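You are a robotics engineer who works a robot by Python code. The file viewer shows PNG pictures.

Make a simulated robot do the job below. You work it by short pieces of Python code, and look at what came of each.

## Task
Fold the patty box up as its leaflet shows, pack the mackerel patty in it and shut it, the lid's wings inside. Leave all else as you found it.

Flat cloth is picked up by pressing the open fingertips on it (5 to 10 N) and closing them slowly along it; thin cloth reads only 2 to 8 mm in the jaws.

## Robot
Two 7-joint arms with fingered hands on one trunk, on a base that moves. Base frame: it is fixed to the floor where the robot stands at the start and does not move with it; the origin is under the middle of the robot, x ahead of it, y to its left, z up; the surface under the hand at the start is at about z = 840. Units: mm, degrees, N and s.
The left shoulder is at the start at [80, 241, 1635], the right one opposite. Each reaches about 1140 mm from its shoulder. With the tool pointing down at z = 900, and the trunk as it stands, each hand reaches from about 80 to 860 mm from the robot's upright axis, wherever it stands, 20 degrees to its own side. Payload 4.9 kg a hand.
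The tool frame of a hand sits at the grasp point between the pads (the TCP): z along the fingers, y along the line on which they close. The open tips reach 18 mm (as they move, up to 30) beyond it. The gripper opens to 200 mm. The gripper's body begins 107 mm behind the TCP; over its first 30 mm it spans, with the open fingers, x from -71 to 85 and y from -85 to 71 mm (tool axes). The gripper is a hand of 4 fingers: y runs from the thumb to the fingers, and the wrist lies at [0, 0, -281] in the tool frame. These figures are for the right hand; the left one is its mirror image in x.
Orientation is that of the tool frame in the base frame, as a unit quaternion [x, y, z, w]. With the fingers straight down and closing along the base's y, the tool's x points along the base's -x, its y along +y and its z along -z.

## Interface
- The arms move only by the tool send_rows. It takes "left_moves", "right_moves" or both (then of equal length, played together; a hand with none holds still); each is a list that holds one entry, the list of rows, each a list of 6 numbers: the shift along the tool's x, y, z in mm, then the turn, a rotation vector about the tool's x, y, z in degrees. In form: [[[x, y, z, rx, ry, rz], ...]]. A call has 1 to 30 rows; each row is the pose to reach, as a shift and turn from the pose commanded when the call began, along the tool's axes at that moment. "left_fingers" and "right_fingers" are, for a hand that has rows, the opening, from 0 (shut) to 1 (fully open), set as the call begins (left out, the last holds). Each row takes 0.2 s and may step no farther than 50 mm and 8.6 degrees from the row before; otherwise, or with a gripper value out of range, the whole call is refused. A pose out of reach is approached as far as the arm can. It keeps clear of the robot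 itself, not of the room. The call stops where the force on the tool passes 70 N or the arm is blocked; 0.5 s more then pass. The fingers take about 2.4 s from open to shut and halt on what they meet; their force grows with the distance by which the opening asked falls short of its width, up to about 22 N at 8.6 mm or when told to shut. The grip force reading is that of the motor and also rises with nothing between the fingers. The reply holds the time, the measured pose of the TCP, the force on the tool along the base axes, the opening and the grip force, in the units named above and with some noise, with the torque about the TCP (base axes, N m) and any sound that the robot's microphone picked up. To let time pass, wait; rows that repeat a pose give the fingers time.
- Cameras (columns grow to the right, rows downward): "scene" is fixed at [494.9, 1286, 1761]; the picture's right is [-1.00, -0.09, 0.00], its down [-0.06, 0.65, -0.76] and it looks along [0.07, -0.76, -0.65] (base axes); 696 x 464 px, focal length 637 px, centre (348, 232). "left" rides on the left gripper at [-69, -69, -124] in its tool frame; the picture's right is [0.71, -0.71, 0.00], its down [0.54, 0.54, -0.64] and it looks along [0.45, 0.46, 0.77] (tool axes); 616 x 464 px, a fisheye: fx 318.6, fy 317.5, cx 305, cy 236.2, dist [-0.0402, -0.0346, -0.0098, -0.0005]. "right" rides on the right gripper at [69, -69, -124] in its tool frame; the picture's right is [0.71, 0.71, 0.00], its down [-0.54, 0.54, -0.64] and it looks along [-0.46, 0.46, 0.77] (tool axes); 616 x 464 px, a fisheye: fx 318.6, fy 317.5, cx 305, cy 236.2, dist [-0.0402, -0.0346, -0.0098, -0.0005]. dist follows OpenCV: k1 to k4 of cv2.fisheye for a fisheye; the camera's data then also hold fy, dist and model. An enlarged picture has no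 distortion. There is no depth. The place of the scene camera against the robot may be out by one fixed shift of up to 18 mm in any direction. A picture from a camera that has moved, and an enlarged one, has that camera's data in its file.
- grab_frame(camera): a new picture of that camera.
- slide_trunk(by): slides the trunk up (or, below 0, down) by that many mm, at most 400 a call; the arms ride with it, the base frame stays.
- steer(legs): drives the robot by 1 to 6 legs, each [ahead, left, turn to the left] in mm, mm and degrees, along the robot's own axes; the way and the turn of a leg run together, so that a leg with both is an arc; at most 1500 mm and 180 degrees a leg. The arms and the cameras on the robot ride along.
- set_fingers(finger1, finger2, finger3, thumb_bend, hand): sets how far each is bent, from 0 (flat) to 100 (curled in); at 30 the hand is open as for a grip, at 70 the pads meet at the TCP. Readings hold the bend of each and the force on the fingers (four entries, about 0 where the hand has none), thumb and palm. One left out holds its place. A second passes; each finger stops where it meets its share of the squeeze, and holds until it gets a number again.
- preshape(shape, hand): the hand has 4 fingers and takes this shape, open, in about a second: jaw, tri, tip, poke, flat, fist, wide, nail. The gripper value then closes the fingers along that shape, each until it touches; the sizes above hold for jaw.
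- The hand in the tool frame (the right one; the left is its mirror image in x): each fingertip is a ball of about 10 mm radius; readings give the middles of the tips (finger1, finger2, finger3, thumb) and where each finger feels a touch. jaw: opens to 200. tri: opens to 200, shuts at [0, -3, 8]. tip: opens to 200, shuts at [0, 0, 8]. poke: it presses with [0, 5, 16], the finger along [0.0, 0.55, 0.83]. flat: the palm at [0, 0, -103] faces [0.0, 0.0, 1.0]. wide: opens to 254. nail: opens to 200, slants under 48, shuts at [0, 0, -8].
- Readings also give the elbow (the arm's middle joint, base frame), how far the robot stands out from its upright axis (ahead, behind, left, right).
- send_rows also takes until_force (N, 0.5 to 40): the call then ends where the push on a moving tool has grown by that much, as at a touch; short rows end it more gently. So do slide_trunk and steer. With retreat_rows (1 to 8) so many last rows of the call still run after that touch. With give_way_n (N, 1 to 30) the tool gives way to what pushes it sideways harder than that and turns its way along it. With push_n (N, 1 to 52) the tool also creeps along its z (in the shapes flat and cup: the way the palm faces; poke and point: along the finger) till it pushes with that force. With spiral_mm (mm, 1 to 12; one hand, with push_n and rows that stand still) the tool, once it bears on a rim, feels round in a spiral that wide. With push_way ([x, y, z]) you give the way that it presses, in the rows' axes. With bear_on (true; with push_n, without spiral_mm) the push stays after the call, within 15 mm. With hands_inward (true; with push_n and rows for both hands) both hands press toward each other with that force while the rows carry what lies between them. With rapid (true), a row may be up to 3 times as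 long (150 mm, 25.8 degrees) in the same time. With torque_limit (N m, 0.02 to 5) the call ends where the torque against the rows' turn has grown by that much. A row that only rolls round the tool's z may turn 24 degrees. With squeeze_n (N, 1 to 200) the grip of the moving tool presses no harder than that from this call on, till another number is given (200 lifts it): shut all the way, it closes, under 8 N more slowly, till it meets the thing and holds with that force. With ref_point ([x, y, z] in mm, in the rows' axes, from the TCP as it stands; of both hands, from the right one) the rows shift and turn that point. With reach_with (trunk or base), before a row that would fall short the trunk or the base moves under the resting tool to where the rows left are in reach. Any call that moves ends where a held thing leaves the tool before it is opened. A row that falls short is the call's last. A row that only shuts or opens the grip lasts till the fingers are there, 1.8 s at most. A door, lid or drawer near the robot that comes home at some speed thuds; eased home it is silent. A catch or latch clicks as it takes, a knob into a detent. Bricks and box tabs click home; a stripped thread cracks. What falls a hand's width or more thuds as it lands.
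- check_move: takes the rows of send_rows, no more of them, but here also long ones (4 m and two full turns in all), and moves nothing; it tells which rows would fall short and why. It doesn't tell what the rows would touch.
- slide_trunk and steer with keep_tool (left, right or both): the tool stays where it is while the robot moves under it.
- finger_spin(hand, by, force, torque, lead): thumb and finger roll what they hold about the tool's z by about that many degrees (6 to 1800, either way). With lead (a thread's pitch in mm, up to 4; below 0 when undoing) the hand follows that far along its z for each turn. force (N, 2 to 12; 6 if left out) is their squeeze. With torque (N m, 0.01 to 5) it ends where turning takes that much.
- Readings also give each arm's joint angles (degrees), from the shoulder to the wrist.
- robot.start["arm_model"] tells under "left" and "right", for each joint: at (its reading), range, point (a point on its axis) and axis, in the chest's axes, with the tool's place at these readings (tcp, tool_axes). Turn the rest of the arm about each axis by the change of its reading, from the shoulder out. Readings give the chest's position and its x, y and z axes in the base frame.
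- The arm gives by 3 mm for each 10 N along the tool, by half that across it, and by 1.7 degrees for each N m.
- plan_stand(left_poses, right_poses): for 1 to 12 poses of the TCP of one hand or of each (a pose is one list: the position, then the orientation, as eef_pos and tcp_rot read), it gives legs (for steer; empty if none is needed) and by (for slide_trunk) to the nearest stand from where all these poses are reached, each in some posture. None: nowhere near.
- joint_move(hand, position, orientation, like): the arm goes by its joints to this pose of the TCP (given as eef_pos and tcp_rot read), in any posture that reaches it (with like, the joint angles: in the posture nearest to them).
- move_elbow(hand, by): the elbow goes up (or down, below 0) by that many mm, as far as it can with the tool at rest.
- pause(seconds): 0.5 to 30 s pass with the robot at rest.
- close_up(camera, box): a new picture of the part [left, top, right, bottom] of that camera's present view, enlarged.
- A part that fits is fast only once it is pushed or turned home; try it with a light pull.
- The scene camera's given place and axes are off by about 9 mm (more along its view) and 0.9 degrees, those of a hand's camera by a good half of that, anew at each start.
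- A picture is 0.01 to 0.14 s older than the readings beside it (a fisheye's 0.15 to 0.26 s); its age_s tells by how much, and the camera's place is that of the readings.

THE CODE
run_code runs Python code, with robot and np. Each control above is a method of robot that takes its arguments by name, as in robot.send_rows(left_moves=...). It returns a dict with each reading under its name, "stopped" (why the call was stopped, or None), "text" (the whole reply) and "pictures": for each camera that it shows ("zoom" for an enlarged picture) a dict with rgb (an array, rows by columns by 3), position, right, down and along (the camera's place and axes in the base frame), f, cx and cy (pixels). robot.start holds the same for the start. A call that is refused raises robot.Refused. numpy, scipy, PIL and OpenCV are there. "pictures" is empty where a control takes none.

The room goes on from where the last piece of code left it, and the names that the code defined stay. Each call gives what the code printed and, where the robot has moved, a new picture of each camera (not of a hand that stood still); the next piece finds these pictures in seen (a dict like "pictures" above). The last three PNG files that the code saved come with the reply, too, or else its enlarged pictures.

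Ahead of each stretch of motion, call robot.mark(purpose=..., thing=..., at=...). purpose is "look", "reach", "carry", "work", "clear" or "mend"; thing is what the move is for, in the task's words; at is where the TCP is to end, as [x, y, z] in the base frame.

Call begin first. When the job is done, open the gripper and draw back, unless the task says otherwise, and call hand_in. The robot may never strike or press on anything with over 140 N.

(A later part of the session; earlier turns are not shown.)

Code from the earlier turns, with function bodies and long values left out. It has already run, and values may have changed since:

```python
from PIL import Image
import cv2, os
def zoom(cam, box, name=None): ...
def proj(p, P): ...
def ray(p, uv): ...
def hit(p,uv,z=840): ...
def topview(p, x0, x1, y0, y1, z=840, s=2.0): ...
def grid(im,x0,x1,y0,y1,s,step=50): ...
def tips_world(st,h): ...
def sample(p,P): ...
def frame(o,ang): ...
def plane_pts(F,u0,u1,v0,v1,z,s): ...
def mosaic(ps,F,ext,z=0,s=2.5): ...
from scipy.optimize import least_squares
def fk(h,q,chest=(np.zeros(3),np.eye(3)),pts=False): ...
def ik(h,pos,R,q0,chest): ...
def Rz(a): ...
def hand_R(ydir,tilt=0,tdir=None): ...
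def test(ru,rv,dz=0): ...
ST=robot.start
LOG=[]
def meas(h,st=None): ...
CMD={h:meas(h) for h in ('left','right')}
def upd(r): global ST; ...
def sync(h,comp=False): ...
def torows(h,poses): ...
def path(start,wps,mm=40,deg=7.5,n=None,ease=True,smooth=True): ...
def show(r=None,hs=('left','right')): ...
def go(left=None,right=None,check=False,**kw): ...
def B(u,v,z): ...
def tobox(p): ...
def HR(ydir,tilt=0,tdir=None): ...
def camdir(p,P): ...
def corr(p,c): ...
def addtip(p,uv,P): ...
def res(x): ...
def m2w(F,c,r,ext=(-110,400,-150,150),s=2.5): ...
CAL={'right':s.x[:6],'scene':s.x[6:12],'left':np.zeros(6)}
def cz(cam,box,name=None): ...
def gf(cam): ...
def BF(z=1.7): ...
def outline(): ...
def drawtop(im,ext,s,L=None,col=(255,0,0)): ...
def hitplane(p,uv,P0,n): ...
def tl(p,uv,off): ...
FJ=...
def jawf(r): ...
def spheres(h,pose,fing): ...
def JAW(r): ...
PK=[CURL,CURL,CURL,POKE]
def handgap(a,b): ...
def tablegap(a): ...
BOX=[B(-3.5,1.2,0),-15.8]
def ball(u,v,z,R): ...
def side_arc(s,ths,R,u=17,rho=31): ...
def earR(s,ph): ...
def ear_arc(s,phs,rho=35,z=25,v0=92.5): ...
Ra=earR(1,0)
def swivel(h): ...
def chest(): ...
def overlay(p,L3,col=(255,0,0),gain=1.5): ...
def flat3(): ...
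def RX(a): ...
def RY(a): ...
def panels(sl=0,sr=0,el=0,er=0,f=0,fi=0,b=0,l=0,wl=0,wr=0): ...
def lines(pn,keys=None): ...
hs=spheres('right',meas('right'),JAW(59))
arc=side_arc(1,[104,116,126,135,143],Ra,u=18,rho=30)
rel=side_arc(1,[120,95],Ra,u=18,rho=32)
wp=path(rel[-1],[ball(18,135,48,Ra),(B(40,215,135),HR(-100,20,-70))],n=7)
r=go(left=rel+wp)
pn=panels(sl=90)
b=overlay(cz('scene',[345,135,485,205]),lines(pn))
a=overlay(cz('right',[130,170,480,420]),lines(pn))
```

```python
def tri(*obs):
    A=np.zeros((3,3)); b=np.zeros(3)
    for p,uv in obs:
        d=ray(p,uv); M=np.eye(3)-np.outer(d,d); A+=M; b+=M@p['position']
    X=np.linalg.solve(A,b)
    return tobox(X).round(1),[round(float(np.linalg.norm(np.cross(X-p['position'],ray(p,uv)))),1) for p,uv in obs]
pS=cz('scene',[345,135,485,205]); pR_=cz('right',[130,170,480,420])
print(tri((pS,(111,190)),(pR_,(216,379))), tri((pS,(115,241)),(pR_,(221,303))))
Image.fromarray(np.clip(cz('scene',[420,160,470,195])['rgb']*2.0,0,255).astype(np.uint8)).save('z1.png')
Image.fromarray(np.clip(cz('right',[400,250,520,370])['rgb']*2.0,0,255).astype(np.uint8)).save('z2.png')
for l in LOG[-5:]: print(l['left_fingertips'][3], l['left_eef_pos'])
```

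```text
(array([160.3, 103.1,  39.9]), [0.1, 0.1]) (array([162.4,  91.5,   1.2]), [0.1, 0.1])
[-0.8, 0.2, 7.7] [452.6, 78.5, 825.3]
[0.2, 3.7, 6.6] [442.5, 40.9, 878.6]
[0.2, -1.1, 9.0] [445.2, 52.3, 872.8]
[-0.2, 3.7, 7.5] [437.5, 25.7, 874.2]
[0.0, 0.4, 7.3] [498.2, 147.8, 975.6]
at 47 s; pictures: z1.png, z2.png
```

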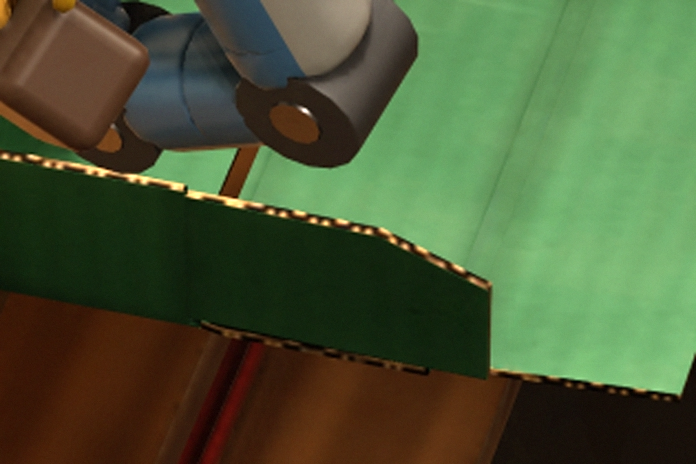

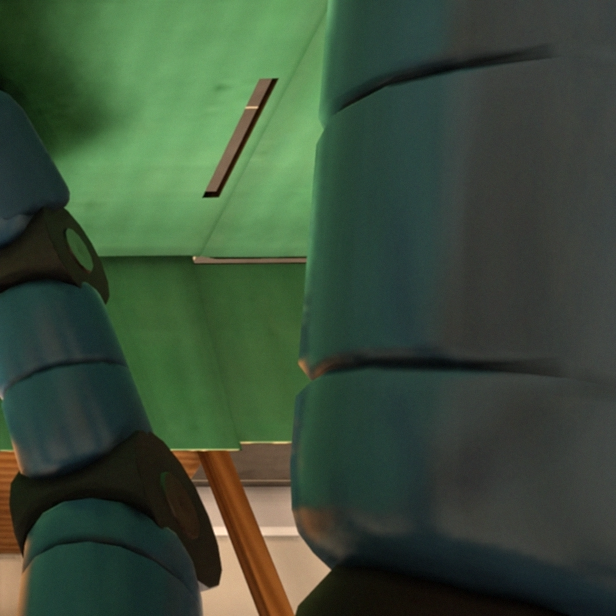

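```python
def TIPS(r): return [jawf(137),jawf(r),jawf(137),jawf(r)]
TB=np.array([0,1.,7.3])
Rb=earR(-1,0)
sync('left'); sync('right',True)
p0,Rq=CMD['right']
wR=[(B(111,-14,55),HR(135)),(B(70,-120,95),HR(112,15,60)),ball(5,-205,55,Rb)]
wL=[(B(75,190,130),HR(-125,12,-70)),(B(140,45,100),HR(-170,0)),(B(150,0,75),HR(-180)),(B(150,0,36),HR(-180))]
pR=path(CMD['right'],wR,n=13); pL=path(CMD['left'],wL,n=19)
pR2=pR+[pR[-1]]*(len(pL)-len(pR))
print([handgap(spheres('left',a,TIPS(max(35,110-8*i))),spheres('right',b,JAW(59)))[0] for i,(a,b) in enumerate(zip(pL,pR2))])
print(min(tablegap(spheres('right',a,JAW(59))) for a in pR[2:]))
def panelgap(a,pn,keys=None):
    best=(1e9,)
    Cb=(a[0]-BOX[0])@Rz(BOX[1])
    for k,poly in pn.items():
        if keys and k not in keys: continue
        o=poly[0]; n=np.cross(poly[1]-o,poly[-1]-o); n/=np.linalg.norm(n); e1=(poly[1]-o)/np.linalg.norm(poly[1]-o); e2=np.cross(n,e1)
        c2=np.stack([(poly-o)@e1,(poly-o)@e2],1).astype(np.float32)
        q=np.stack([(Cb-o)@e1,(Cb-o)@e2],1); dn=np.abs((Cb-o)@n)
        dp=np.array([max(0,-cv2.pointPolygonTest(c2,(float(x),float(y)),True)) for x,y in q])
        D=np.hypot(dp,dn)-a[1]-0.8; i=D.argmin()
        if D[i]<best[0]: best=(round(float(D[i]),1),str(a[2][i]),k)
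    return best
pn=panels(sl=74)
print([panelgap(spheres('left',a,TIPS(max(35,110-8*i))),pn)[0] for i,a in enumerate(pL)])
r=go(left=pL,right=pR,check=True)
```

```text
[np.float64(68.8), np.float64(63.3), np.float64(72.0), np.float64(95.4), np.float64(123.3), np.float64(147.4), np.float64(164.7), np.float64(179.3), np.float64(191.9), np.float64(196.6), np.float64(195.7), np.float64(194.3), np.float64(184.9), np.float64(168.2), np.float64(145.8), np.float64(119.2), np.float64(97.7), np.float64(97.0), np.float64(98.9)]
(np.float64(30.9), np.str_('f4.tip'))
[106.1, 100.2, 94.7, 89.6, 85.0, 81.0, 77.5, 73.3, 68.3, 63.1, 58.3, 54.3, 49.2, 51.4, 60.8, 66.9, 43.4, 27.5, 14.7]
every row is in reach
left fingertips at the last pose, as now bent (base frame): [[552.0, -55.0, 912.0], [510.0, -80.0, 913.0], [533.0, -122.0, 913.0], [543.0, -89.0, 866.0]]
right fingertips at the last pose, as now bent (base frame): [[289.0, -224.0, 875.0], [361.0, -195.0, 930.0], [402.0, -274.0, 909.0], [334.0, -296.0, 860.0]]
at 47 s; pictures: scene
```

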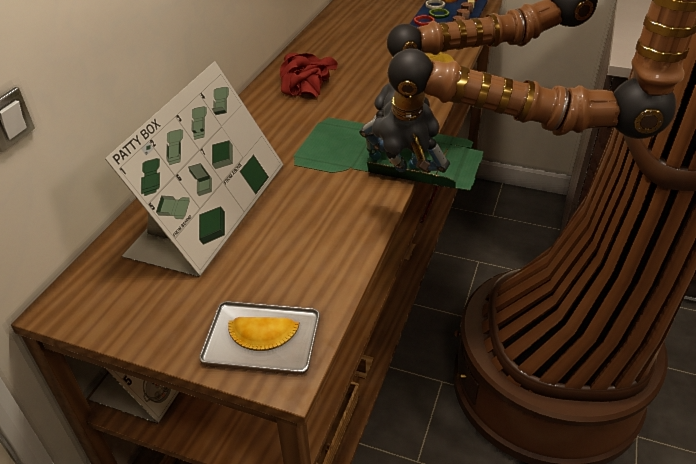

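```python
robot.mark(purpose='reach',thing='patty box base (left hand) and right side wall (right hand)',at=B(150,0,21).tolist())
r=upd(robot.preshape(shape='tip',hand='left'))
r=go(left=pL,right=pR,left_fingers=0.25); show(r); print(r['left_fingertips'],r['left_bend'])
```

```text
t 48.7 stopped: stopped in row 3 (right hand): the held thing left the tool; the commanded pose is now the measured one | sound: []
  left pos [501.8, 145.0, 975.2] box [ 45.5 212.9 135.2] F [0.1, 0.0, 0.7] gap 156.2 ff [0.0, 0.0, 0.1, 0.0, 0.0, 0.0] q [-17.0, -5.1, 15.2, 108.5, 20.9, -101.0, -112.4]
  right pos [502.4, -88.5, 874.5] box [109.7 -11.7  34.5] F [0.5, -0.3, 0.3] gap 69.3 ff [0.0, 0.0, 0.1, 0.0, 0.1, 0.0] q [-23.5, -1.1, 3.7, 92.8, 0.3, -91.3, -99.9]
[[-143.2, 0.3, -11.2], [0.2, 83.2, 7.2], [146.1, -1.0, -12.0], [0.1, -87.8, 8.1]] [0.0, 41.0, 0.0, 37.0]
at 49 s; pictures: scene, right, left
```

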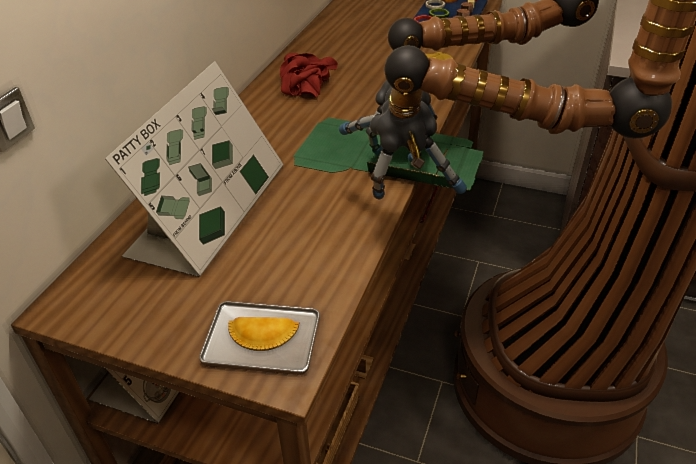

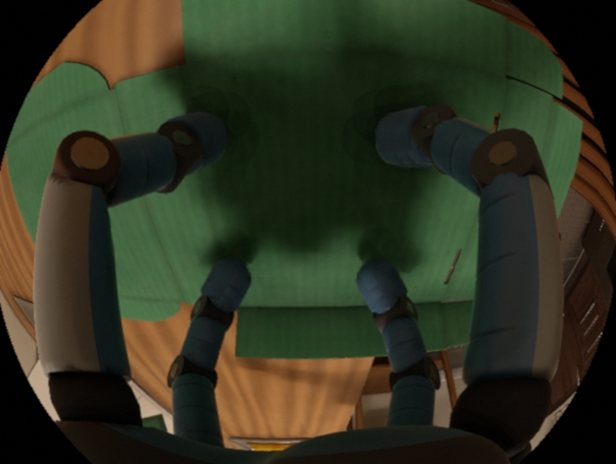

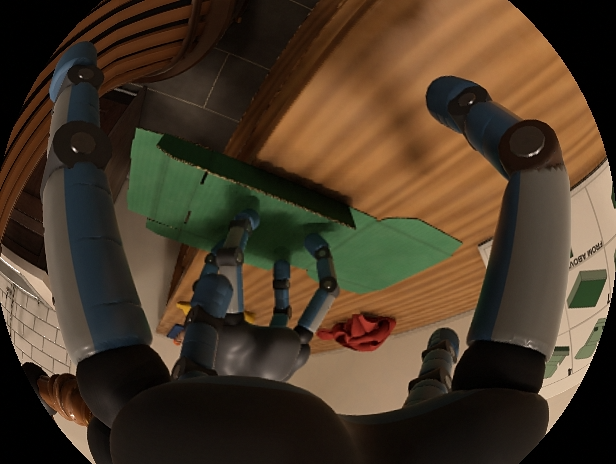

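```python
LZa=zoom('left',[110,90,480,330]); STa=dict(ST)
sync('left'); sync('right')
pR=path(CMD['right'],wR,n=12); pL=path(CMD['left'],wL,n=18)
pR2=pR+[pR[-1]]*(len(pL)-len(pR))
print(min(handgap(spheres('left',a,TIPS(max(35,85-8*i))),spheres('right',b,JAW(59)))[0] for i,(a,b) in enumerate(zip(pL,pR2))))
r=go(left=pL,right=pR,left_fingers=0.25); show(r); print(r['left_fingertips'],r['left_bend'])
```

```text
75.0
t 55.0 stopped: None | sound: []
  left pos [544.3, -88.3, 875.3] box [149.9  -0.1  35.3] F [0.1, 0.4, 0.6] gap 49.4 ff [0.0, 0.0, 0.0, 0.0, 0.0, 0.0] q [-31.9, 14.9, -4.6, 73.1, 1.3, -87.7, -159.5]
  right pos [347.5, -251.0, 900.3] box [   4.9 -210.2   60.3] F [0.0, -0.7, 0.5] gap 69.4 ff [0.0, 0.0, 0.0, 0.0, 0.0, 0.0] q [-2.1, -37.0, 18.0, 112.6, 48.2, -61.1, -97.7]
[[-146.1, -0.1, -12.9], [-0.2, 35.1, 8.6], [146.1, -0.2, -14.5], [-1.1, -35.3, 8.1]] [0.0, 60.0, 0.0, 60.0]
at 55 s; pictures: scene, right, left, 137_zoom.png
```

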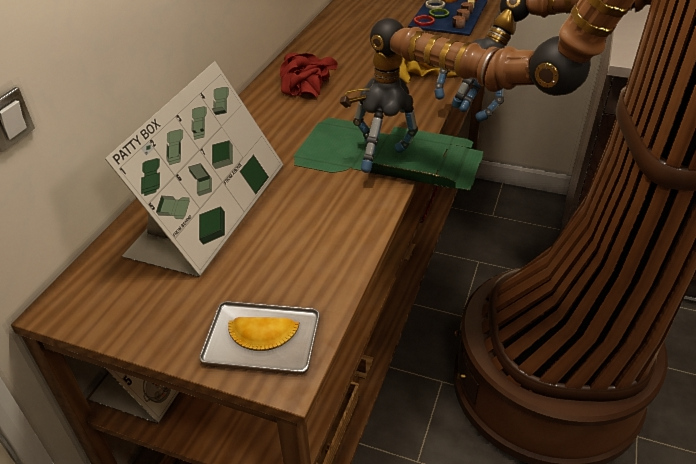

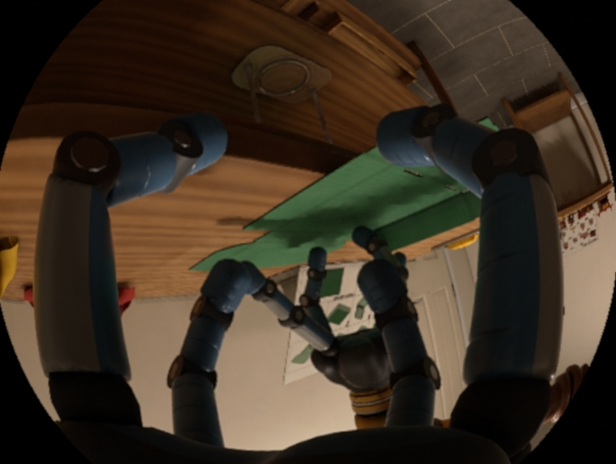

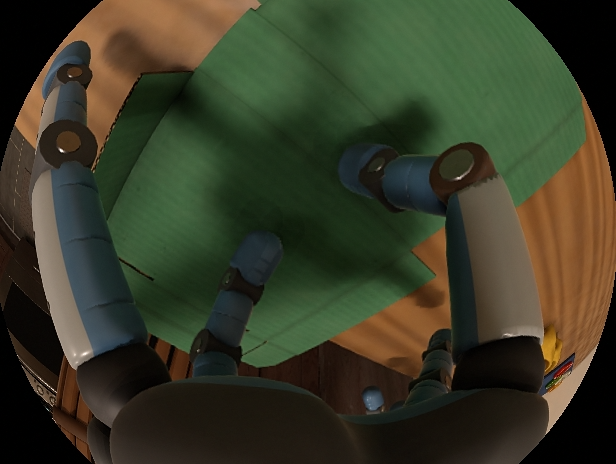

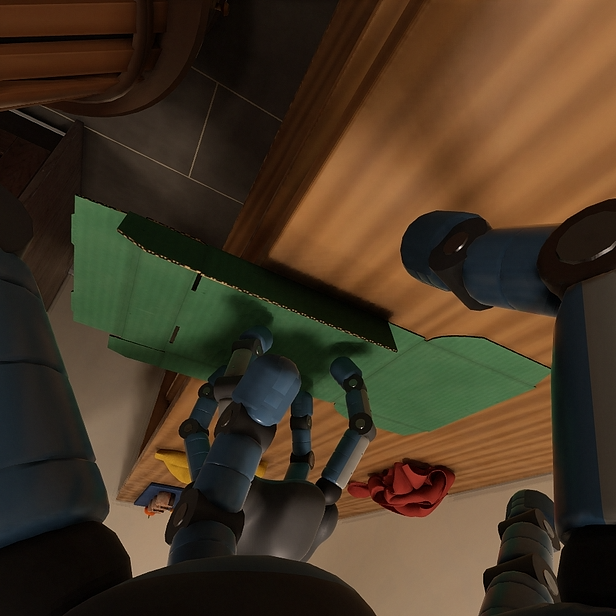

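```python
SZ=[cz('scene',[x,y,x+116,y+77]) for x in (280,380) for y in (105,135)]
LZ=[zoom('left',[x,y,x+180,y+180]) for x in (60,180,300,420) for y in (0,120,240)]
Lb=robot.grab_frame(camera='left')['pictures']['left']
ext=(-110,400,-150,150)
a=drawtop(grid(mosaic(SZ,BF(2.2),ext,s=2.5),*ext,2.5),ext,2.5)
b=drawtop(grid(mosaic(LZ,BF(2.2),ext,s=2.5),*ext,2.5),ext,2.5)
Image.fromarray(np.clip(np.hstack([a,b])*1.3,0,255).astype(np.uint8)).save('top.png')
```

```text
at 55 s; pictures: top.png
```

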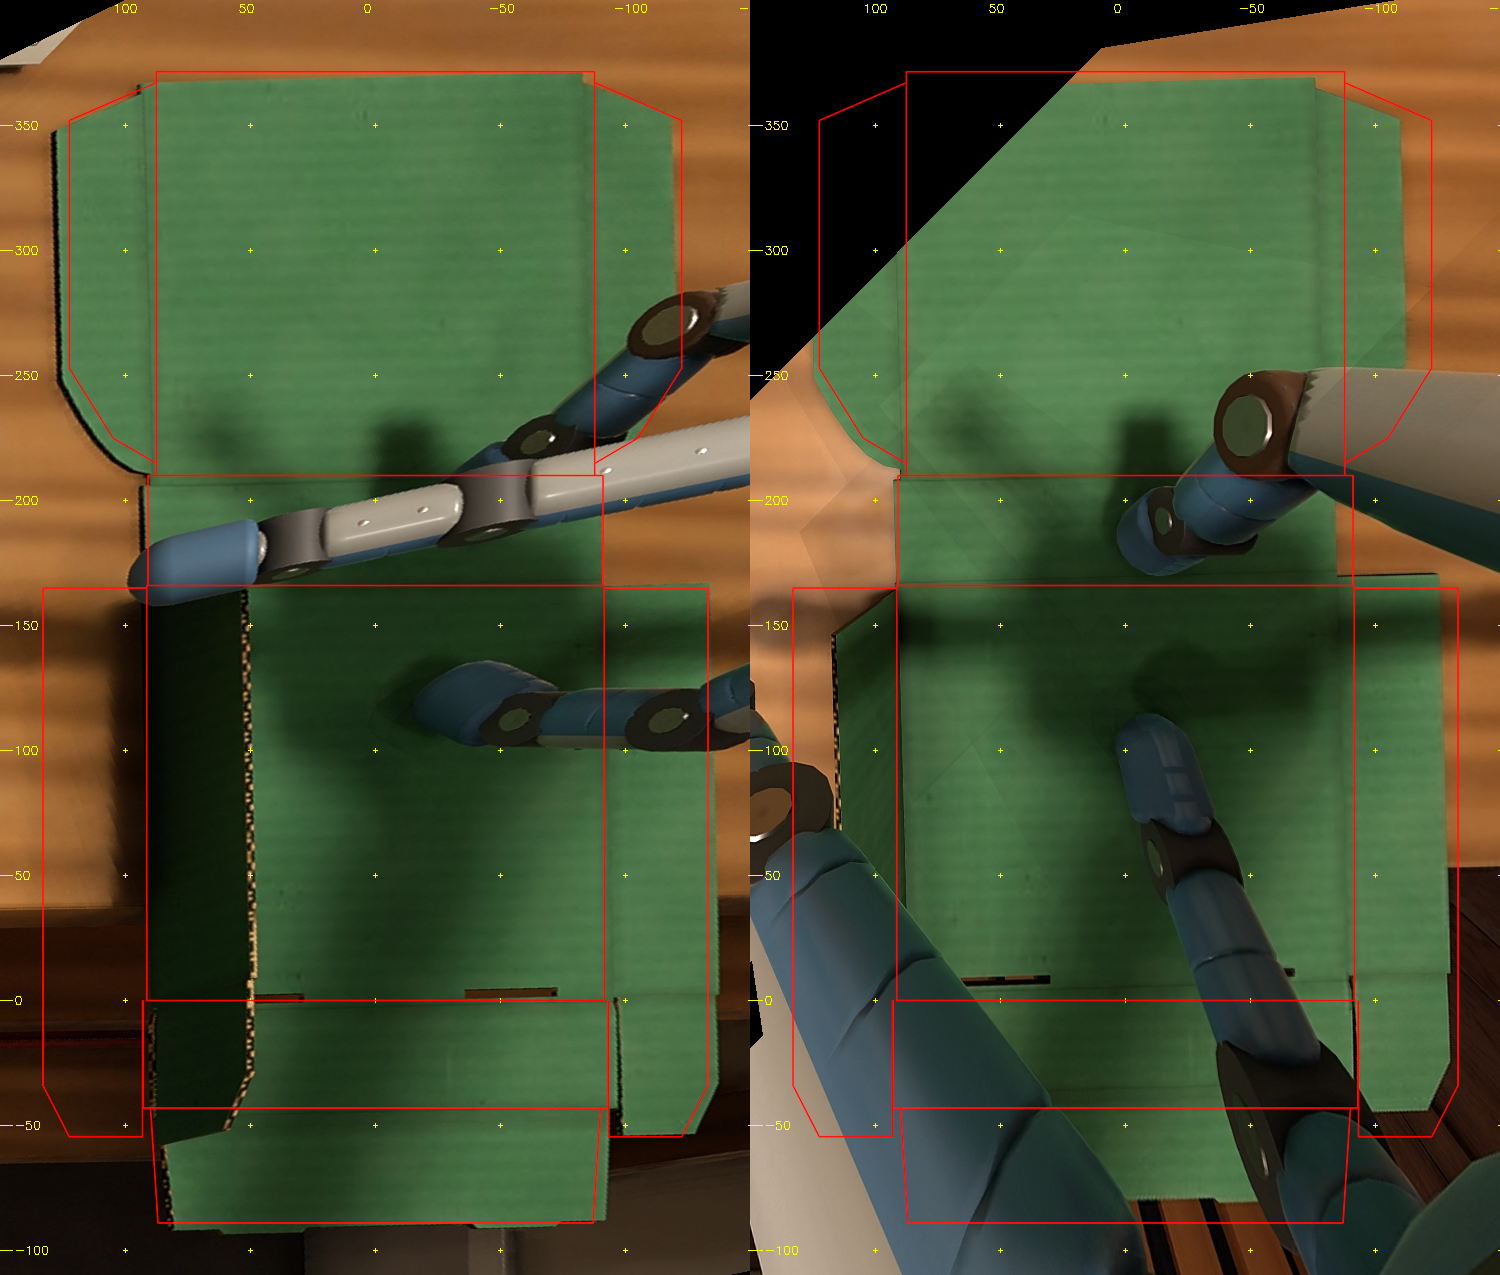

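```python
CAN=dict(GR=(371,-87.7),G=(371,87.7),F=(165,-133),E=(165,-91.5),C=(210,91),D=(210,-91),J=(5.3,-68.9),I=(5.3,32.4),H=(5.3,68.9),M=(-54.5,-93.2),N=(-54.5,-122.3),O=(-88.5,-86.5),OL=(-88.5,86.5),WL=(253,122.5),WR=(253,-122.5),WRF=(352,-122.5),WLF=(352,122.5))
Fb=BF(2.2); Sc=gf('scene')
so=dict(GR=(582,74),F=(709,584),J=(557,988),M=(621,1134),N=(695,1133),O=(606,1220),C=(146,485),WRF=(671,119),WLF=(58,131))
lo=dict(GR=(1315,78),F=(1438,573),E=(1337,575),C=(894,480),N=(1430,1110),WL=(813,376),I=(1050,975),WRF=(1400,119),J=(1294,968))
la=dict(OL=(76,196),O=(73,319),WLF=(550,368),F=(332,402))
O2=[('s',Sc,k,camdir(Sc,m2w(Fb,*v))) for k,v in so.items()]+[('l',Lb,k,camdir(Lb,m2w(Fb,v[0]-750,v[1]))) for k,v in lo.items()]
O2+=[('l',LZa,k,camdir(LZa,LZa['position']+100*ray(LZa,v))) for k,v in la.items()]
def res2(x):
    r=[]
    for c,p,k,d in O2:
        P=BOX[0]+Rz(BOX[1])@np.array([x[0],x[1],0])+Rz(BOX[1]+x[2])@np.array([*CAN[k],2.2])
        q=corr(p,x[3:9]) if c=='l' else p
        r+=list((camdir(q,P)-d)*np.linalg.norm(P-q['position'])/0.7)
    return np.r_[r,x[3:6]/5,x[6:9]/0.5]
s=least_squares(res2,np.zeros(9)); print(s.x.round(2)); print(np.linalg.norm(s.fun[:-6].reshape(-1,3),axis=1).round(1)*0.7)
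CAL['left']=s.x[3:9]; BOX=[B(s.x[0],s.x[1],0),BOX[1]+s.x[2]]; print(BOX)
```

```text
[-2.06  3.33  0.51  3.96  0.19 -4.65 -0.39 -2.54  1.18]
[ 0.98  3.08  3.99  4.55  4.76  4.69  3.5   1.4   2.24  5.25  2.38  1.4   3.85  6.16  5.39  3.71  4.34  4.62  7.84 14.21 16.87 44.66]
[array([398.98780442, -43.66389245, 840.        ]), np.float64(-15.28627840811233)]
at 55 s; pictures: none, as the robot has not moved
```

```python
BOX=[Fb[0]-[0,0,2.2],-15.8]
O2=O2[:-1]
s=least_squares(res2,np.zeros(9),loss='soft_l1'); print(s.x.round(2)); print([(o[2],round(float(e),1)) for o,e in zip(O2,np.linalg.norm(s.fun[:-6].reshape(-1,3),axis=1)*0.7)])
```

```text
[-1.6  -3.54  1.22  0.38  5.18 -2.26  0.08 -0.34  0.31]
[('GR', 0.6), ('F', 0.3), ('J', 0.5), ('M', 0.5), ('N', 0.6), ('O', 0.3), ('C', 0.5), ('WRF', 0.5), ('WLF', 0.2), ('GR', 0.4), ('F', 0.4), ('E', 0.6), ('C', 0.4), ('N', 0.8), ('WL', 0.9), ('I', 0.9), ('WRF', 0.6), ('J', 1.2), ('OL', 2.4), ('O', 0.8), ('WLF', 1.3)]
at 55 s; pictures: none, as the robot has not moved
```

```python
CAL['left']=s.x[3:9]; BOX=[B(s.x[0],s.x[1],0),BOX[1]+s.x[2]]; print(BOX)
FJ[146]=[(58,-112),(106,-70),(134,-38),(146,-13)]
def TIPS(r): return [jawf(146),jawf(r),jawf(146),jawf(r)]
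robot.mark(purpose='work',thing='patty box base: hold it down',at=B(150,0,21).tolist())
sync('left')
r=go(left=[(B(150,0,z),HR(-180)) for z in (29,24,21.5,20.5,20,20,20)],push_n=20,bear_on=True); show(r,('left',)); print(r['left_fingertips'],r['left_touch'])
Rb=earR(-1,0)
robot.mark(purpose='reach',thing='right side wall of the patty box',at=ball(18,-132,-16,Rb)[0].tolist())
r=upd(robot.preshape(shape='poke',hand='right')); print(r['right_fingertips'])
hl=spheres('left',meas('left'),TIPS(35))
print([panelgap(hl,panels(sr=a),['sideR'])[0] for a in range(0,171,15)])
ths=[0,15,30,45,60,75,90,105,118,130,142,152,160]
arc=side_arc(-1,ths,Rb,u=18,rho=30)
for th,p in zip(ths,arc):
    a=spheres('right',p,PK); print(th,handgap(a,hl)[0],tablegap(a),panelgap(tuple(x[a[2]!='f4.tip'] for x in a),panels(sr=th)))
sync('right')
pre=path(CMD['right'],[ball(14,-172,5,Rb),ball(18,-150,-14,Rb),ball(18,-132,-16,Rb)],n=7)
r=go(right=pre+arc,check=True)
```

```text
[array([397.55133679, -50.39797573, 840.        ]), np.float64(-14.58325120851626)]
t 56.9 stopped: None | sound: []
  left pos [543.2, -89.6, 856.8] box [150.8  -1.3  16.8] F [-3.5, 1.5, 21.6] gap 49.9 ff [0.0, 7.5, 0.0, 0.0, 14.5, 0.1] q [-31.9, 15.3, -4.9, 69.8, 1.2, -84.3, -157.8]
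[[-145.0, 0.1, -12.3], [-0.1, 25.8, 3.3], [144.7, -0.3, -12.5], [-0.3, -26.7, 3.7]] [None, [-0.5, 22.8, 15.2], None, [-1.6, -27.2, 14.2]]
[[33.3, -0.5, -36.3], [0.4, 32.6, -35.9], [-31.8, 0.1, -35.0], [0.5, 0.5, 8.3]]
[24.4, 16.2, 12.8, 14.5, 19.4, 24.2, 31.3, 40.3, 50.5, 45.8, 39.7, 35.6]
0 51.8 (np.float64(11.6), np.str_('f4.tip')) (-7.7, 'f4.2', 'sideR')
15 54.1 (np.float64(11.6), np.str_('f4.tip')) (-4.7, 'f4.2', 'sideR')
30 55.8 (np.float64(13.7), np.str_('f4.tip')) (-3.2, 'f4.2', 'sideR')
45 56.6 (np.float64(17.9), np.str_('f4.tip')) (-2.0, 'f4.2', 'sideR')
60 57.1 (np.float64(22.8), np.str_('f4.tip')) (-0.8, 'f4.2', 'sideR')
75 56.7 (np.float64(27.4), np.str_('f4.tip')) (0.4, 'f4.2', 'sideR')
90 55.0 (np.float64(30.7), np.str_('f4.tip')) (1.6, 'f4.2', 'sideR')
105 52.6 (np.float64(32.4), np.str_('f4.tip')) (2.6, 'f4.2', 'sideR')
118 50.0 (np.float64(32.3), np.str_('f4.tip')) (3.2, 'f4.2', 'sideR')
130 47.7 (np.float64(31.0), np.str_('f4.tip')) (3.7, 'f4.2', 'sideR')
142 45.7 (np.float64(28.7), np.str_('f4.tip')) (3.9, 'f4.2', 'sideR')
152 44.4 (np.float64(26.0), np.str_('f4.tip')) (3.9, 'f4.2', 'sideR')
160 43.7 (np.float64(23.6), np.str_('f4.tip')) (3.9, 'f4.2', 'sideR')
every row is in reach
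right fingertips at the last pose, as now bent (base frame): [[350.0, -127.0, 889.0], [386.0, -114.0, 915.0], [408.0, -152.0, 905.0], [399.0, -119.0, 863.0]]
at 59 s; pictures: scene, right, left
```

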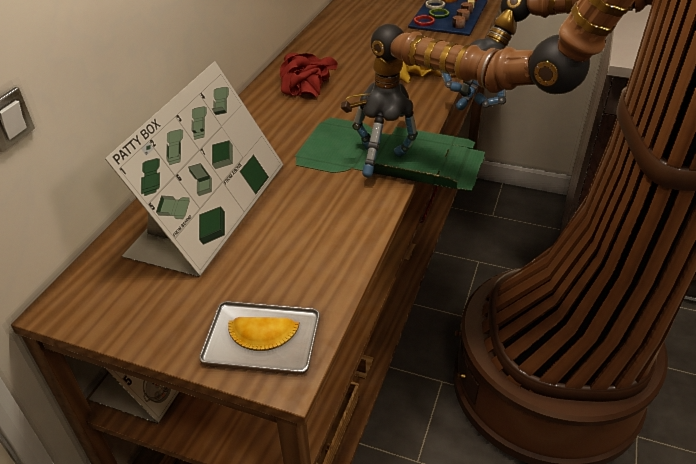

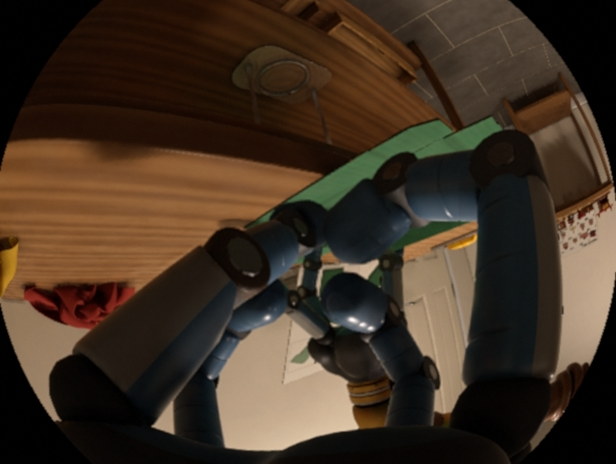

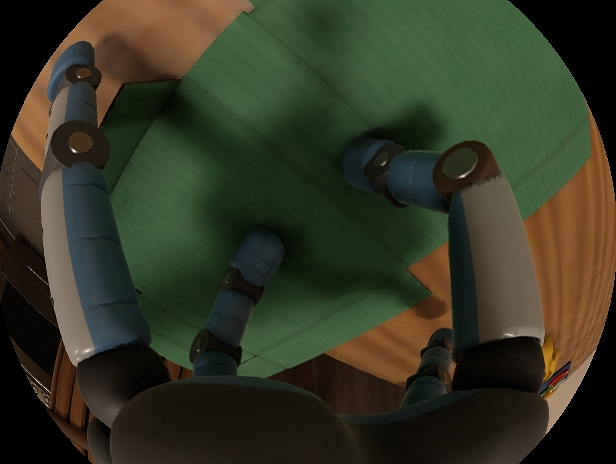

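```python
r=go(right=path(CMD['right'],[ball(16,-172,5,Rb),ball(21,-150,-14,Rb),ball(21,-132,-16,Rb)],n=7)); show(r,('right',))
us=np.interp(ths,[0,30,118,160],[21,22,48,48])
arc=[side_arc(-1,[th],Rb,u=u,rho=32)[0] for th,u in zip(ths,us)]
print([handgap(spheres('right',p,PK),hl)[0] for p in arc],[tablegap(spheres('right',p,PK))[0] for p in arc])
robot.mark(purpose='work',thing='right side wall of the patty box: fold it up and crease it',at=arc[-1][0].tolist())
r=go(right=arc,until_force=10); show(r); print(r.get('right_touch'), tobox(tips_world(ST,'right')[3]))
pn=panels(sl=74,sr=158)
b=overlay(cz('scene',[345,115,495,205]),lines(pn)); Image.fromarray(b).save('z2.png')
a=overlay(cz('left',[170,170,470,420]),lines(pn)); Image.fromarray(a).save('z1.png')
```

```text
t 60.4 stopped: None | sound: []
  right pos [381.6, -188.2, 831.0] box [  19.3 -137.4   -9. ] F [-0.2, -1.2, -0.2] gap 0.0 ff [0.0, 0.0, 0.0, 0.0, 0.0, 0.1] q [-3.0, -30.8, 9.7, 100.9, 43.3, -51.7, -96.4]
[np.float64(49.9), np.float64(52.1), np.float64(53.5), np.float64(50.9), np.float64(47.7), np.float64(43.5), np.float64(38.0), np.float64(31.3), np.float64(24.7), np.float64(20.8), np.float64(17.4), np.float64(15.2), np.float64(13.9)] [np.float64(8.6), np.float64(8.2), np.float64(10.5), np.float64(13.1), np.float64(17.7), np.float64(22.5), np.float64(26.2), np.float64(28.1), np.float64(27.9), np.float64(26.1), np.float64(23.0), np.float64(19.4), np.float64(15.9)]
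t 65.6 stopped: stopped in row 13 (right hand): the force on the tool changed by as much as was asked; the commanded pose now lies on the row's line, as far along as the tool got | sound: []
  left pos [545.1, -89.6, 861.0] box [152.7  -0.8  21. ] F [-1.8, 0.8, 19.2] gap 50.0 ff [0.0, 12.8, 0.0, 0.0, 6.8, 0.0] q [-31.8, 15.8, -4.8, 69.9, 1.6, -85.7, -158.0]
  right pos [423.6, -134.9, 876.3] box [ 46.5 -75.2  36.3] F [-0.2, -2.4, 3.3] gap 0.0 ff [0.1, 0.0, 0.1, 0.0, 3.9, 0.0] q [-1.8, -28.4, 2.8, 106.9, 33.9, -54.6, -84.6]
[None, None, None, [6.1, -0.3, 19.0]] [ 49.25237889 -71.34471999  29.98241684]
at 66 s; pictures: scene, right, z2.png, z1.png
```

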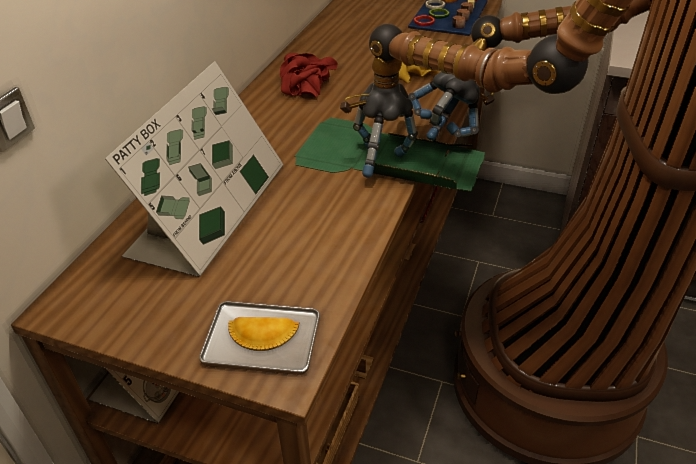

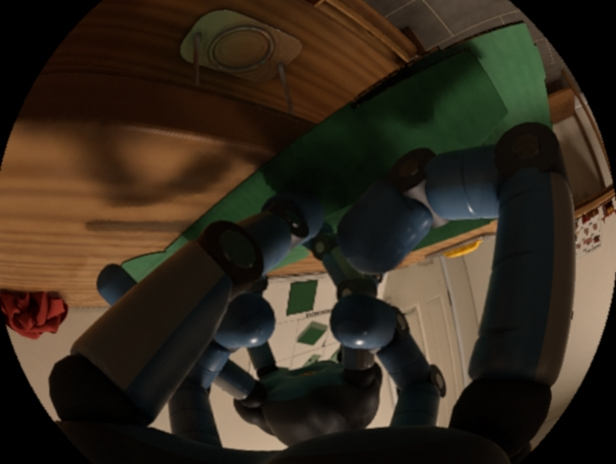

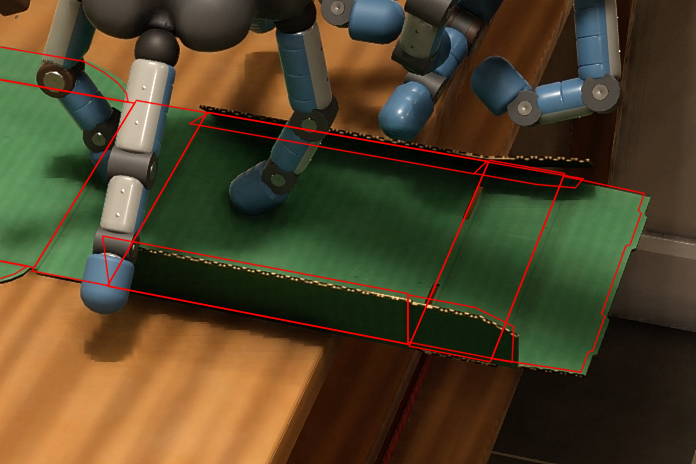

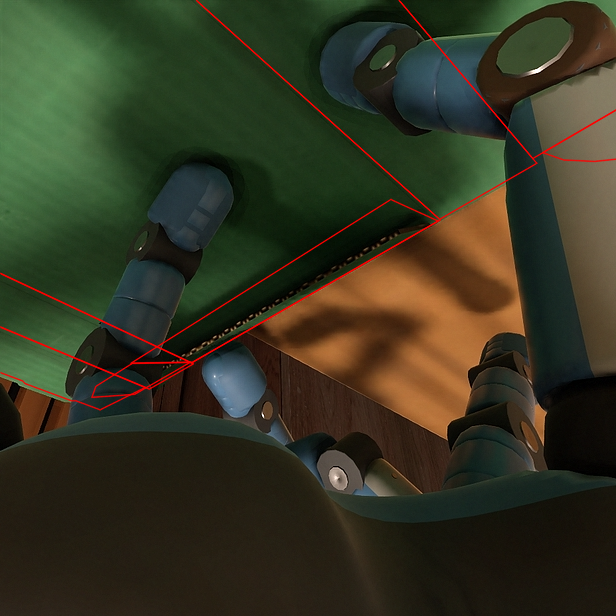

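```python
rel=[side_arc(-1,[th],Rb,u=u,rho=33)[0] for th,u in ((122,46),(98,40),(76,30))]
wp=path(rel[-1],[ball(5,-124,30,Rb),ball(-33,-120,26,Rb)],n=4)
robot.mark(purpose='reach',thing='right ear of the patty box',at=wp[-1][0].tolist())
r=go(right=rel+wp); show(r); print(r['left_fingertips'],r['right_fingertips'][3])
pn=panels(sl=74,sr=80)
pS=cz('scene',[345,115,495,205]); pL_=cz('left',[170,170,470,420])
Image.fromarray(overlay(pS,lines(pn))).save('z2.png'); Image.fromarray(overlay(pL_,lines(pn))).save('z1.png')
```

```text
t 68.2 stopped: None | sound: []
  left pos [545.2, -89.6, 861.1] box [152.8  -0.8  21.1] F [0.1, 0.6, 20.0] gap 49.7 ff [0.0, 9.4, 0.0, 0.0, 9.8, 0.0] q [-31.8, 15.7, -4.8, 70.0, 1.5, -85.4, -158.1]
  right pos [330.6, -163.4, 870.7] box [ -36.3 -126.2   30.7] F [-0.4, -0.6, -0.7] gap 0.0 ff [0.0, 0.0, 0.1, 0.0, 0.1, 0.0] q [-2.0, -38.7, 6.5, 110.5, 41.2, -52.1, -93.2]
[[-145.1, 0.5, -12.1], [0.0, 34.9, 8.1], [146.9, 0.1, -13.6], [-0.7, -33.9, 7.5]] [-0.3, -0.3, 7.9]
at 68 s; pictures: scene, right, z2.png, z1.png
```

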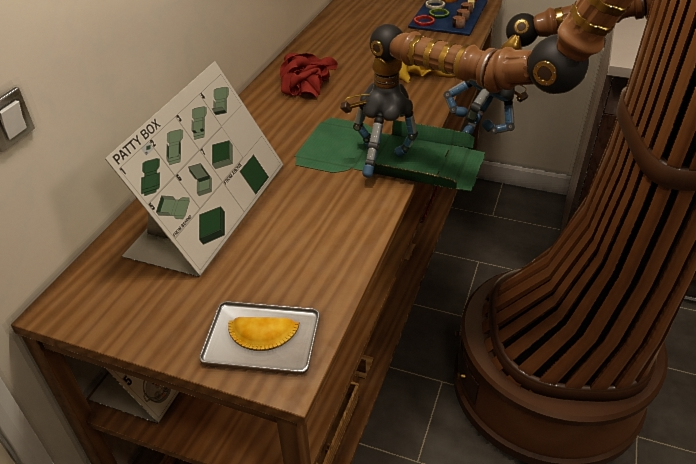

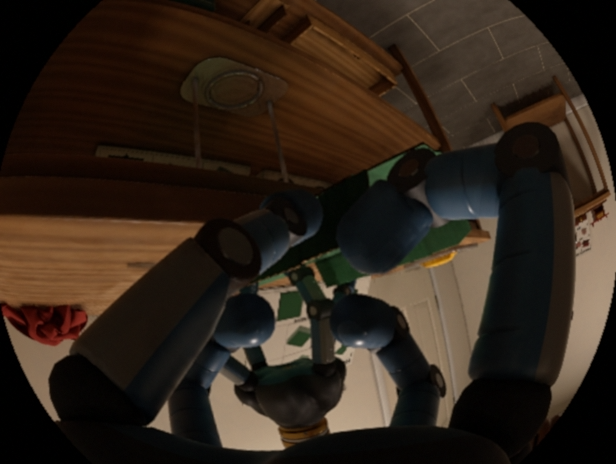

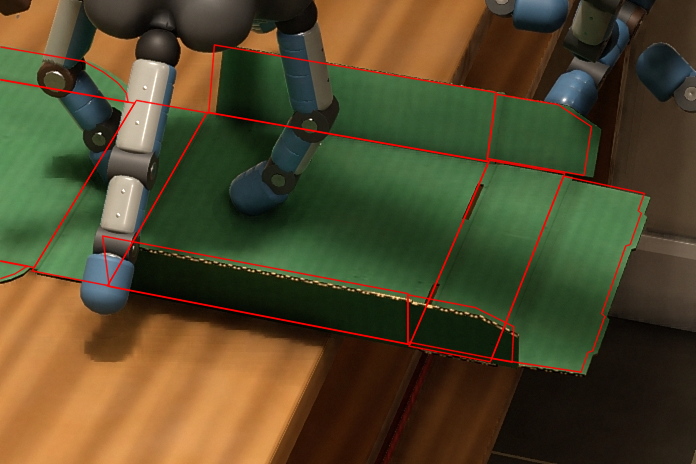

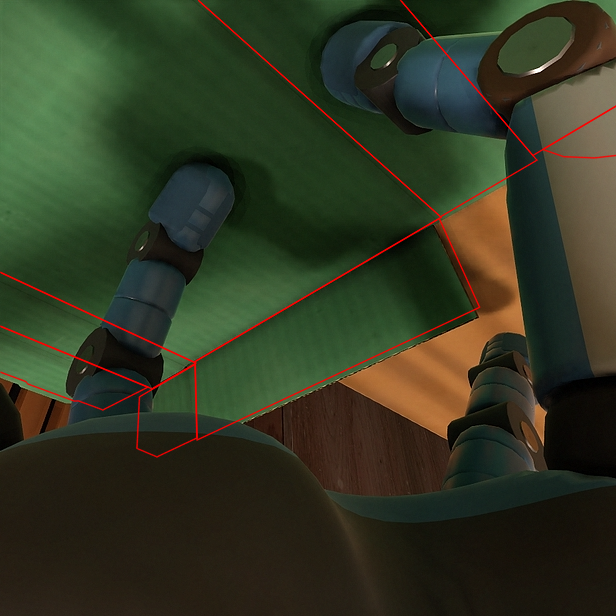

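```python
print(tri((pS,(218,45)),(pL_,(477,319))))
robot.mark(purpose='work',thing='side walls of the patty box: hold them upright',at=ST['left_eef_pos'])
r=upd(robot.set_fingers(finger1=30,finger3=30,hand='left')); show(r,('left',)); print(r['left_fingertips'],r['left_bend'],r.get('left_still pressing with'))
sync('left',True)
r=go(left=[CMD['left']]*3,push_n=17,bear_on=True); show(r,('left',)); print(r['left_fingertips'],r['left_bend'],r['left_touch'])
pn=panels(sl=84,sr=84)
pS=cz('scene',[345,115,495,205]); pL_=cz('left',[170,170,470,420])
Image.fromarray(overlay(pS,lines(pn))).save('z2.png'); Image.fromarray(overlay(pL_,lines(pn))).save('z1.png')
```

```text
(array([162.4, -98.7,  45. ]), [1.7, 1.7])
t 69.2 stopped: None | sound: []
  left pos [544.9, -89.3, 860.6] box [152.4  -0.5  20.6] F [0.1, 1.9, 19.7] gap 114.7 ff [1.4, 13.1, 0.1, 0.1, 3.8, 0.0] q [-31.9, 15.9, -4.9, 69.6, 1.4, -85.6, -158.0]
[[-125.9, -0.5, 2.0], [0.0, 34.9, 8.1], [128.6, -0.4, 1.0], [0.3, -31.6, 6.3]] [18.0, 60.0, 16.0, 60.0] None
t 70.0 stopped: None | sound: []
  left pos [544.7, -89.3, 860.6] box [152.2  -0.6  20.6] F [0.4, 0.9, 15.8] gap 114.2 ff [1.3, 11.4, 0.5, 0.0, 3.0, 0.0] q [-31.9, 15.8, -4.9, 69.8, 1.4, -85.7, -158.0]
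[[-125.2, -0.8, 3.4], [0.0, 34.9, 8.1], [126.9, 0.1, 1.7], [0.3, -31.6, 6.3]] [18.0, 60.0, 17.0, 60.0] [[-96.6, 0.2, -21.8], [-0.2, 33.6, 19.0], [101.0, 0.4, -20.0], [0.6, -33.9, 18.8]]
at 70 s; pictures: scene, left, z2.png, z1.png
```

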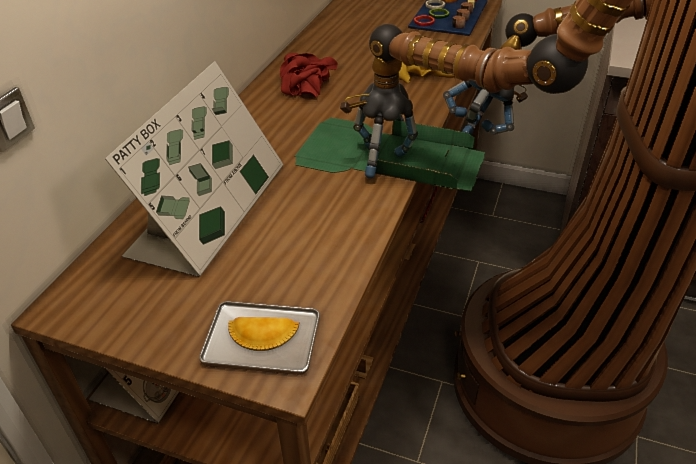

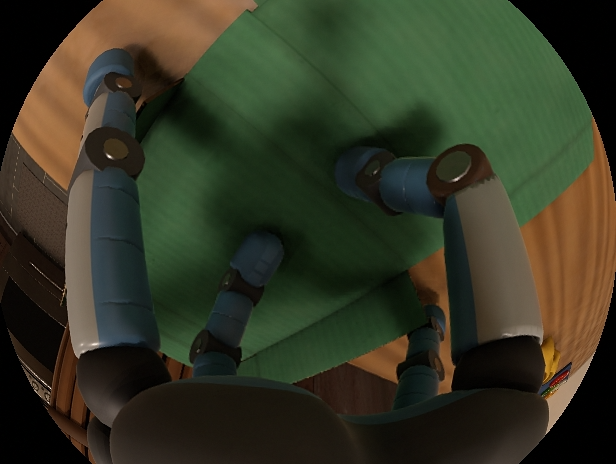

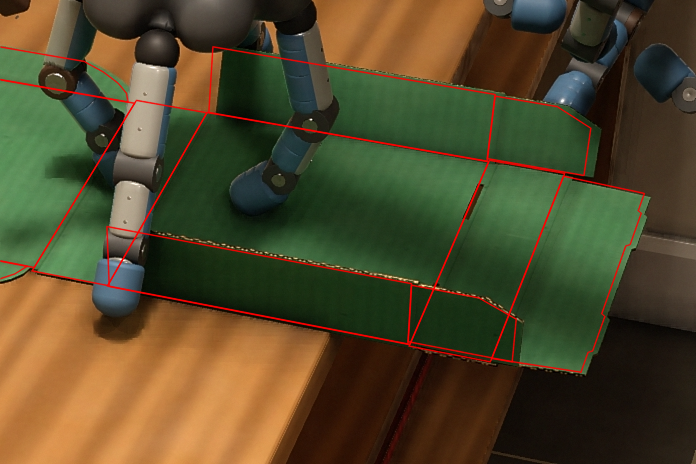

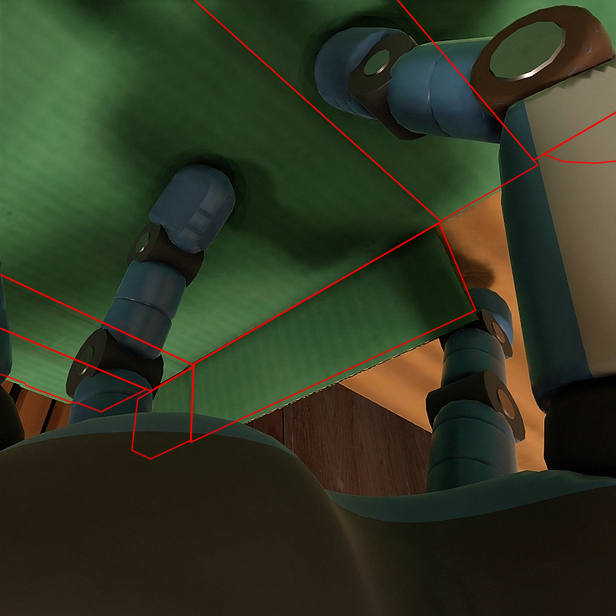

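```python
BOX=[B(-1.5,0,0),BOX[1]]
def ear_ball(s,ph,a,R,h=23,rho=32,off=11.5):
    a=np.radians(a); t=np.radians(ph)
    d=np.array([0,s*np.cos(a),np.sin(a)]); m=np.array([0,-s*np.sin(a),np.cos(a)]); U=np.array([1.,0,0])
    c=np.array([1,s*91.5,2])+h*d+rho*(-U*np.cos(t)+m*np.sin(t))+off*(-U*np.sin(t)-m*np.cos(t))
    return ball(*c,R)
def RR(ph): k=np.clip(ph/140,0,1); return HR(85-75*k,38+6*k,60-50*k)
def RL(ph): k=np.clip(ph/140,0,1); return HR(-15+10*k,44,-15+10*k)
hl=spheres('left',meas('left'),[jawf(126),jawf(35),jawf(126),jawf(35)])
phs=[0,14,28,42,56,70,84,98,112,124,134,142,148]
earRp=[ear_ball(-1,ph,80,RR(ph)) for ph in phs]
earLp=[ear_ball(1,ph,84,RL(ph)) for ph in phs]
def notip(a): 
    m=(a[2]!='f4.tip'); return tuple(x[m] for x in a)
for ph,p,q in zip(phs,earRp,earLp):
    a=spheres('right',p,PK); b=spheres('right',q,PK)
    print(ph,tobox(p[0]+p[1]@TB).round(0),handgap(a,hl)[0],panelgap(notip(a),panels(sl=84,sr=80,er=ph)),'|',handgap(b,hl)[0],panelgap(notip(b),panels(sl=84,sr=80,er=75,el=ph)))
trans=path(earRp[-1],[ear_ball(-1,110,80,RR(140)),ball(-35,-45,30,HR(5,44)),ball(-74,60,31,HR(-8,44)),ball(-70,112,28,RL(0)),ball(-34,114,25,RL(0))],mm=28)
print(len(trans),[panelgap(spheres('right',p,PK),panels(sl=84,sr=80,er=75),['sideL','earL','front','inner'])[0] for p in trans])
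sync('right')
r=go(right=earRp[::2]+trans+earLp[::2],check=True)
```

```text
0 [ -31. -107.   23.] 106.1 (0.8, 'f4.2', 'earR') | 119.5 (-0.4, 'f4.2', 'earL')
14 [-33. -99.  24.] 113.0 (1.1, 'f4.2', 'earR') | 115.9 (0.3, 'f4.2', 'earL')
28 [-33. -91.  25.] 113.0 (1.4, 'f4.2', 'earR') | 110.8 (1.0, 'f4.2', 'earL')
42 [-30. -83.  27.] 105.0 (1.6, 'f4.2', 'earR') | 104.5 (1.5, 'f4.2', 'earL')
56 [-26. -76.  28.] 96.4 (1.8, 'f4.2', 'earR') | 97.3 (1.9, 'f4.2', 'earL')
70 [-21. -70.  29.] 87.3 (1.9, 'f4.2', 'earR') | 89.4 (2.2, 'f4.2', 'earL')
84 [-14. -65.  30.] 78.0 (1.9, 'f4.2', 'earR') | 81.3 (2.4, 'f4.2', 'earL')
98 [ -6. -63.  30.] 68.7 (1.9, 'f4.2', 'earR') | 73.4 (2.3, 'f4.2', 'earL')
112 [  2. -62.  31.] 61.3 (1.8, 'f4.2', 'earR') | 66.4 (2.2, 'f4.2', 'earL')
124 [  9. -63.  30.] 57.3 (1.6, 'f4.2', 'earR') | 61.6 (1.9, 'f4.2', 'earL')
134 [ 15. -65.  30.] 56.2 (1.5, 'f4.2', 'earR') | 58.8 (1.6, 'f4.2', 'earL')
142 [ 19. -67.  30.] 56.2 (1.2, 'f4.2', 'earR') | 57.5 (1.3, 'f4.2', 'earL')
148 [ 22. -69.  29.] 55.6 (1.0, 'f4.2', 'earR') | 56.9 (1.0, 'f4.2', 'earL')
11 [20.4, 19.8, 19.5, 19.7, 20.0, 20.3, 20.5, 11.8, 11.7, 9.1, 8.0]
every row is in reach
right fingertips at the last pose, as now bent (base frame): [[415.0, 52.0, 903.0], [427.0, 12.0, 926.0], [393.0, -12.0, 902.0], [435.0, 9.0, 869.0]]
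at 70 s; pictures: scene
```

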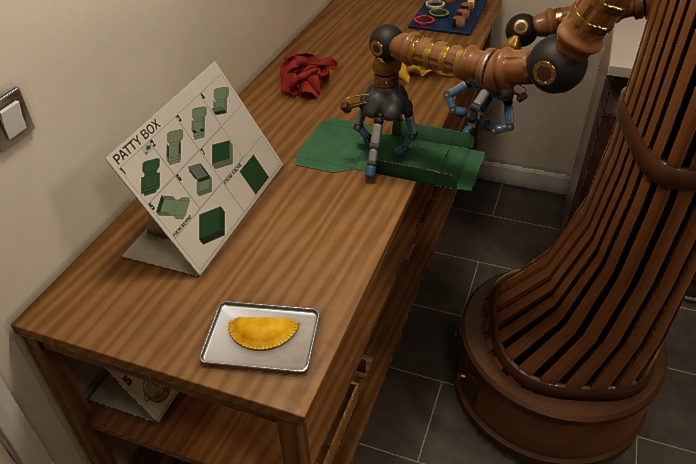

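```python
robot.mark(purpose='work',thing='right ear of the patty box: fold it in',at=earRp[-1][0].tolist())
r=go(right=[ear_ball(-1,-8,80,RR(0))]+earRp,until_force=5); show(r); print(r.get('right_touch'), tobox(tips_world(ST,'right')[3]))
pn=panels(sl=84,sr=80,er=146)
Image.fromarray(overlay(cz('scene',[395,115,495,185]),lines(pn))).save('z2.png'); Image.fromarray(overlay(cz('left',[170,250,370,420]),lines(pn))).save('z1.png')
```

```text
t 79.2 stopped: None | sound: []
  left pos [544.9, -89.1, 860.4] box [153.8  -0.4  20.4] F [-0.6, 0.0, 18.6] gap 114.5 ff [0.2, 14.1, 0.1, 0.1, 3.7, 0.1] q [-31.8, 15.9, -4.9, 69.7, 1.6, -85.7, -158.1]
  right pos [394.0, -122.1, 875.2] box [ 16.1 -70.3  35.2] F [-0.5, 0.6, 0.4] gap 0.0 ff [0.1, 0.0, 0.1, 0.0, 0.4, 0.0] q [-1.2, -36.6, -17.3, 105.8, -41.7, -32.9, 44.1]
None [ 21.38622566 -69.6793288   29.33028099]
at 79 s; pictures: scene, right, z2.png, z1.png
```

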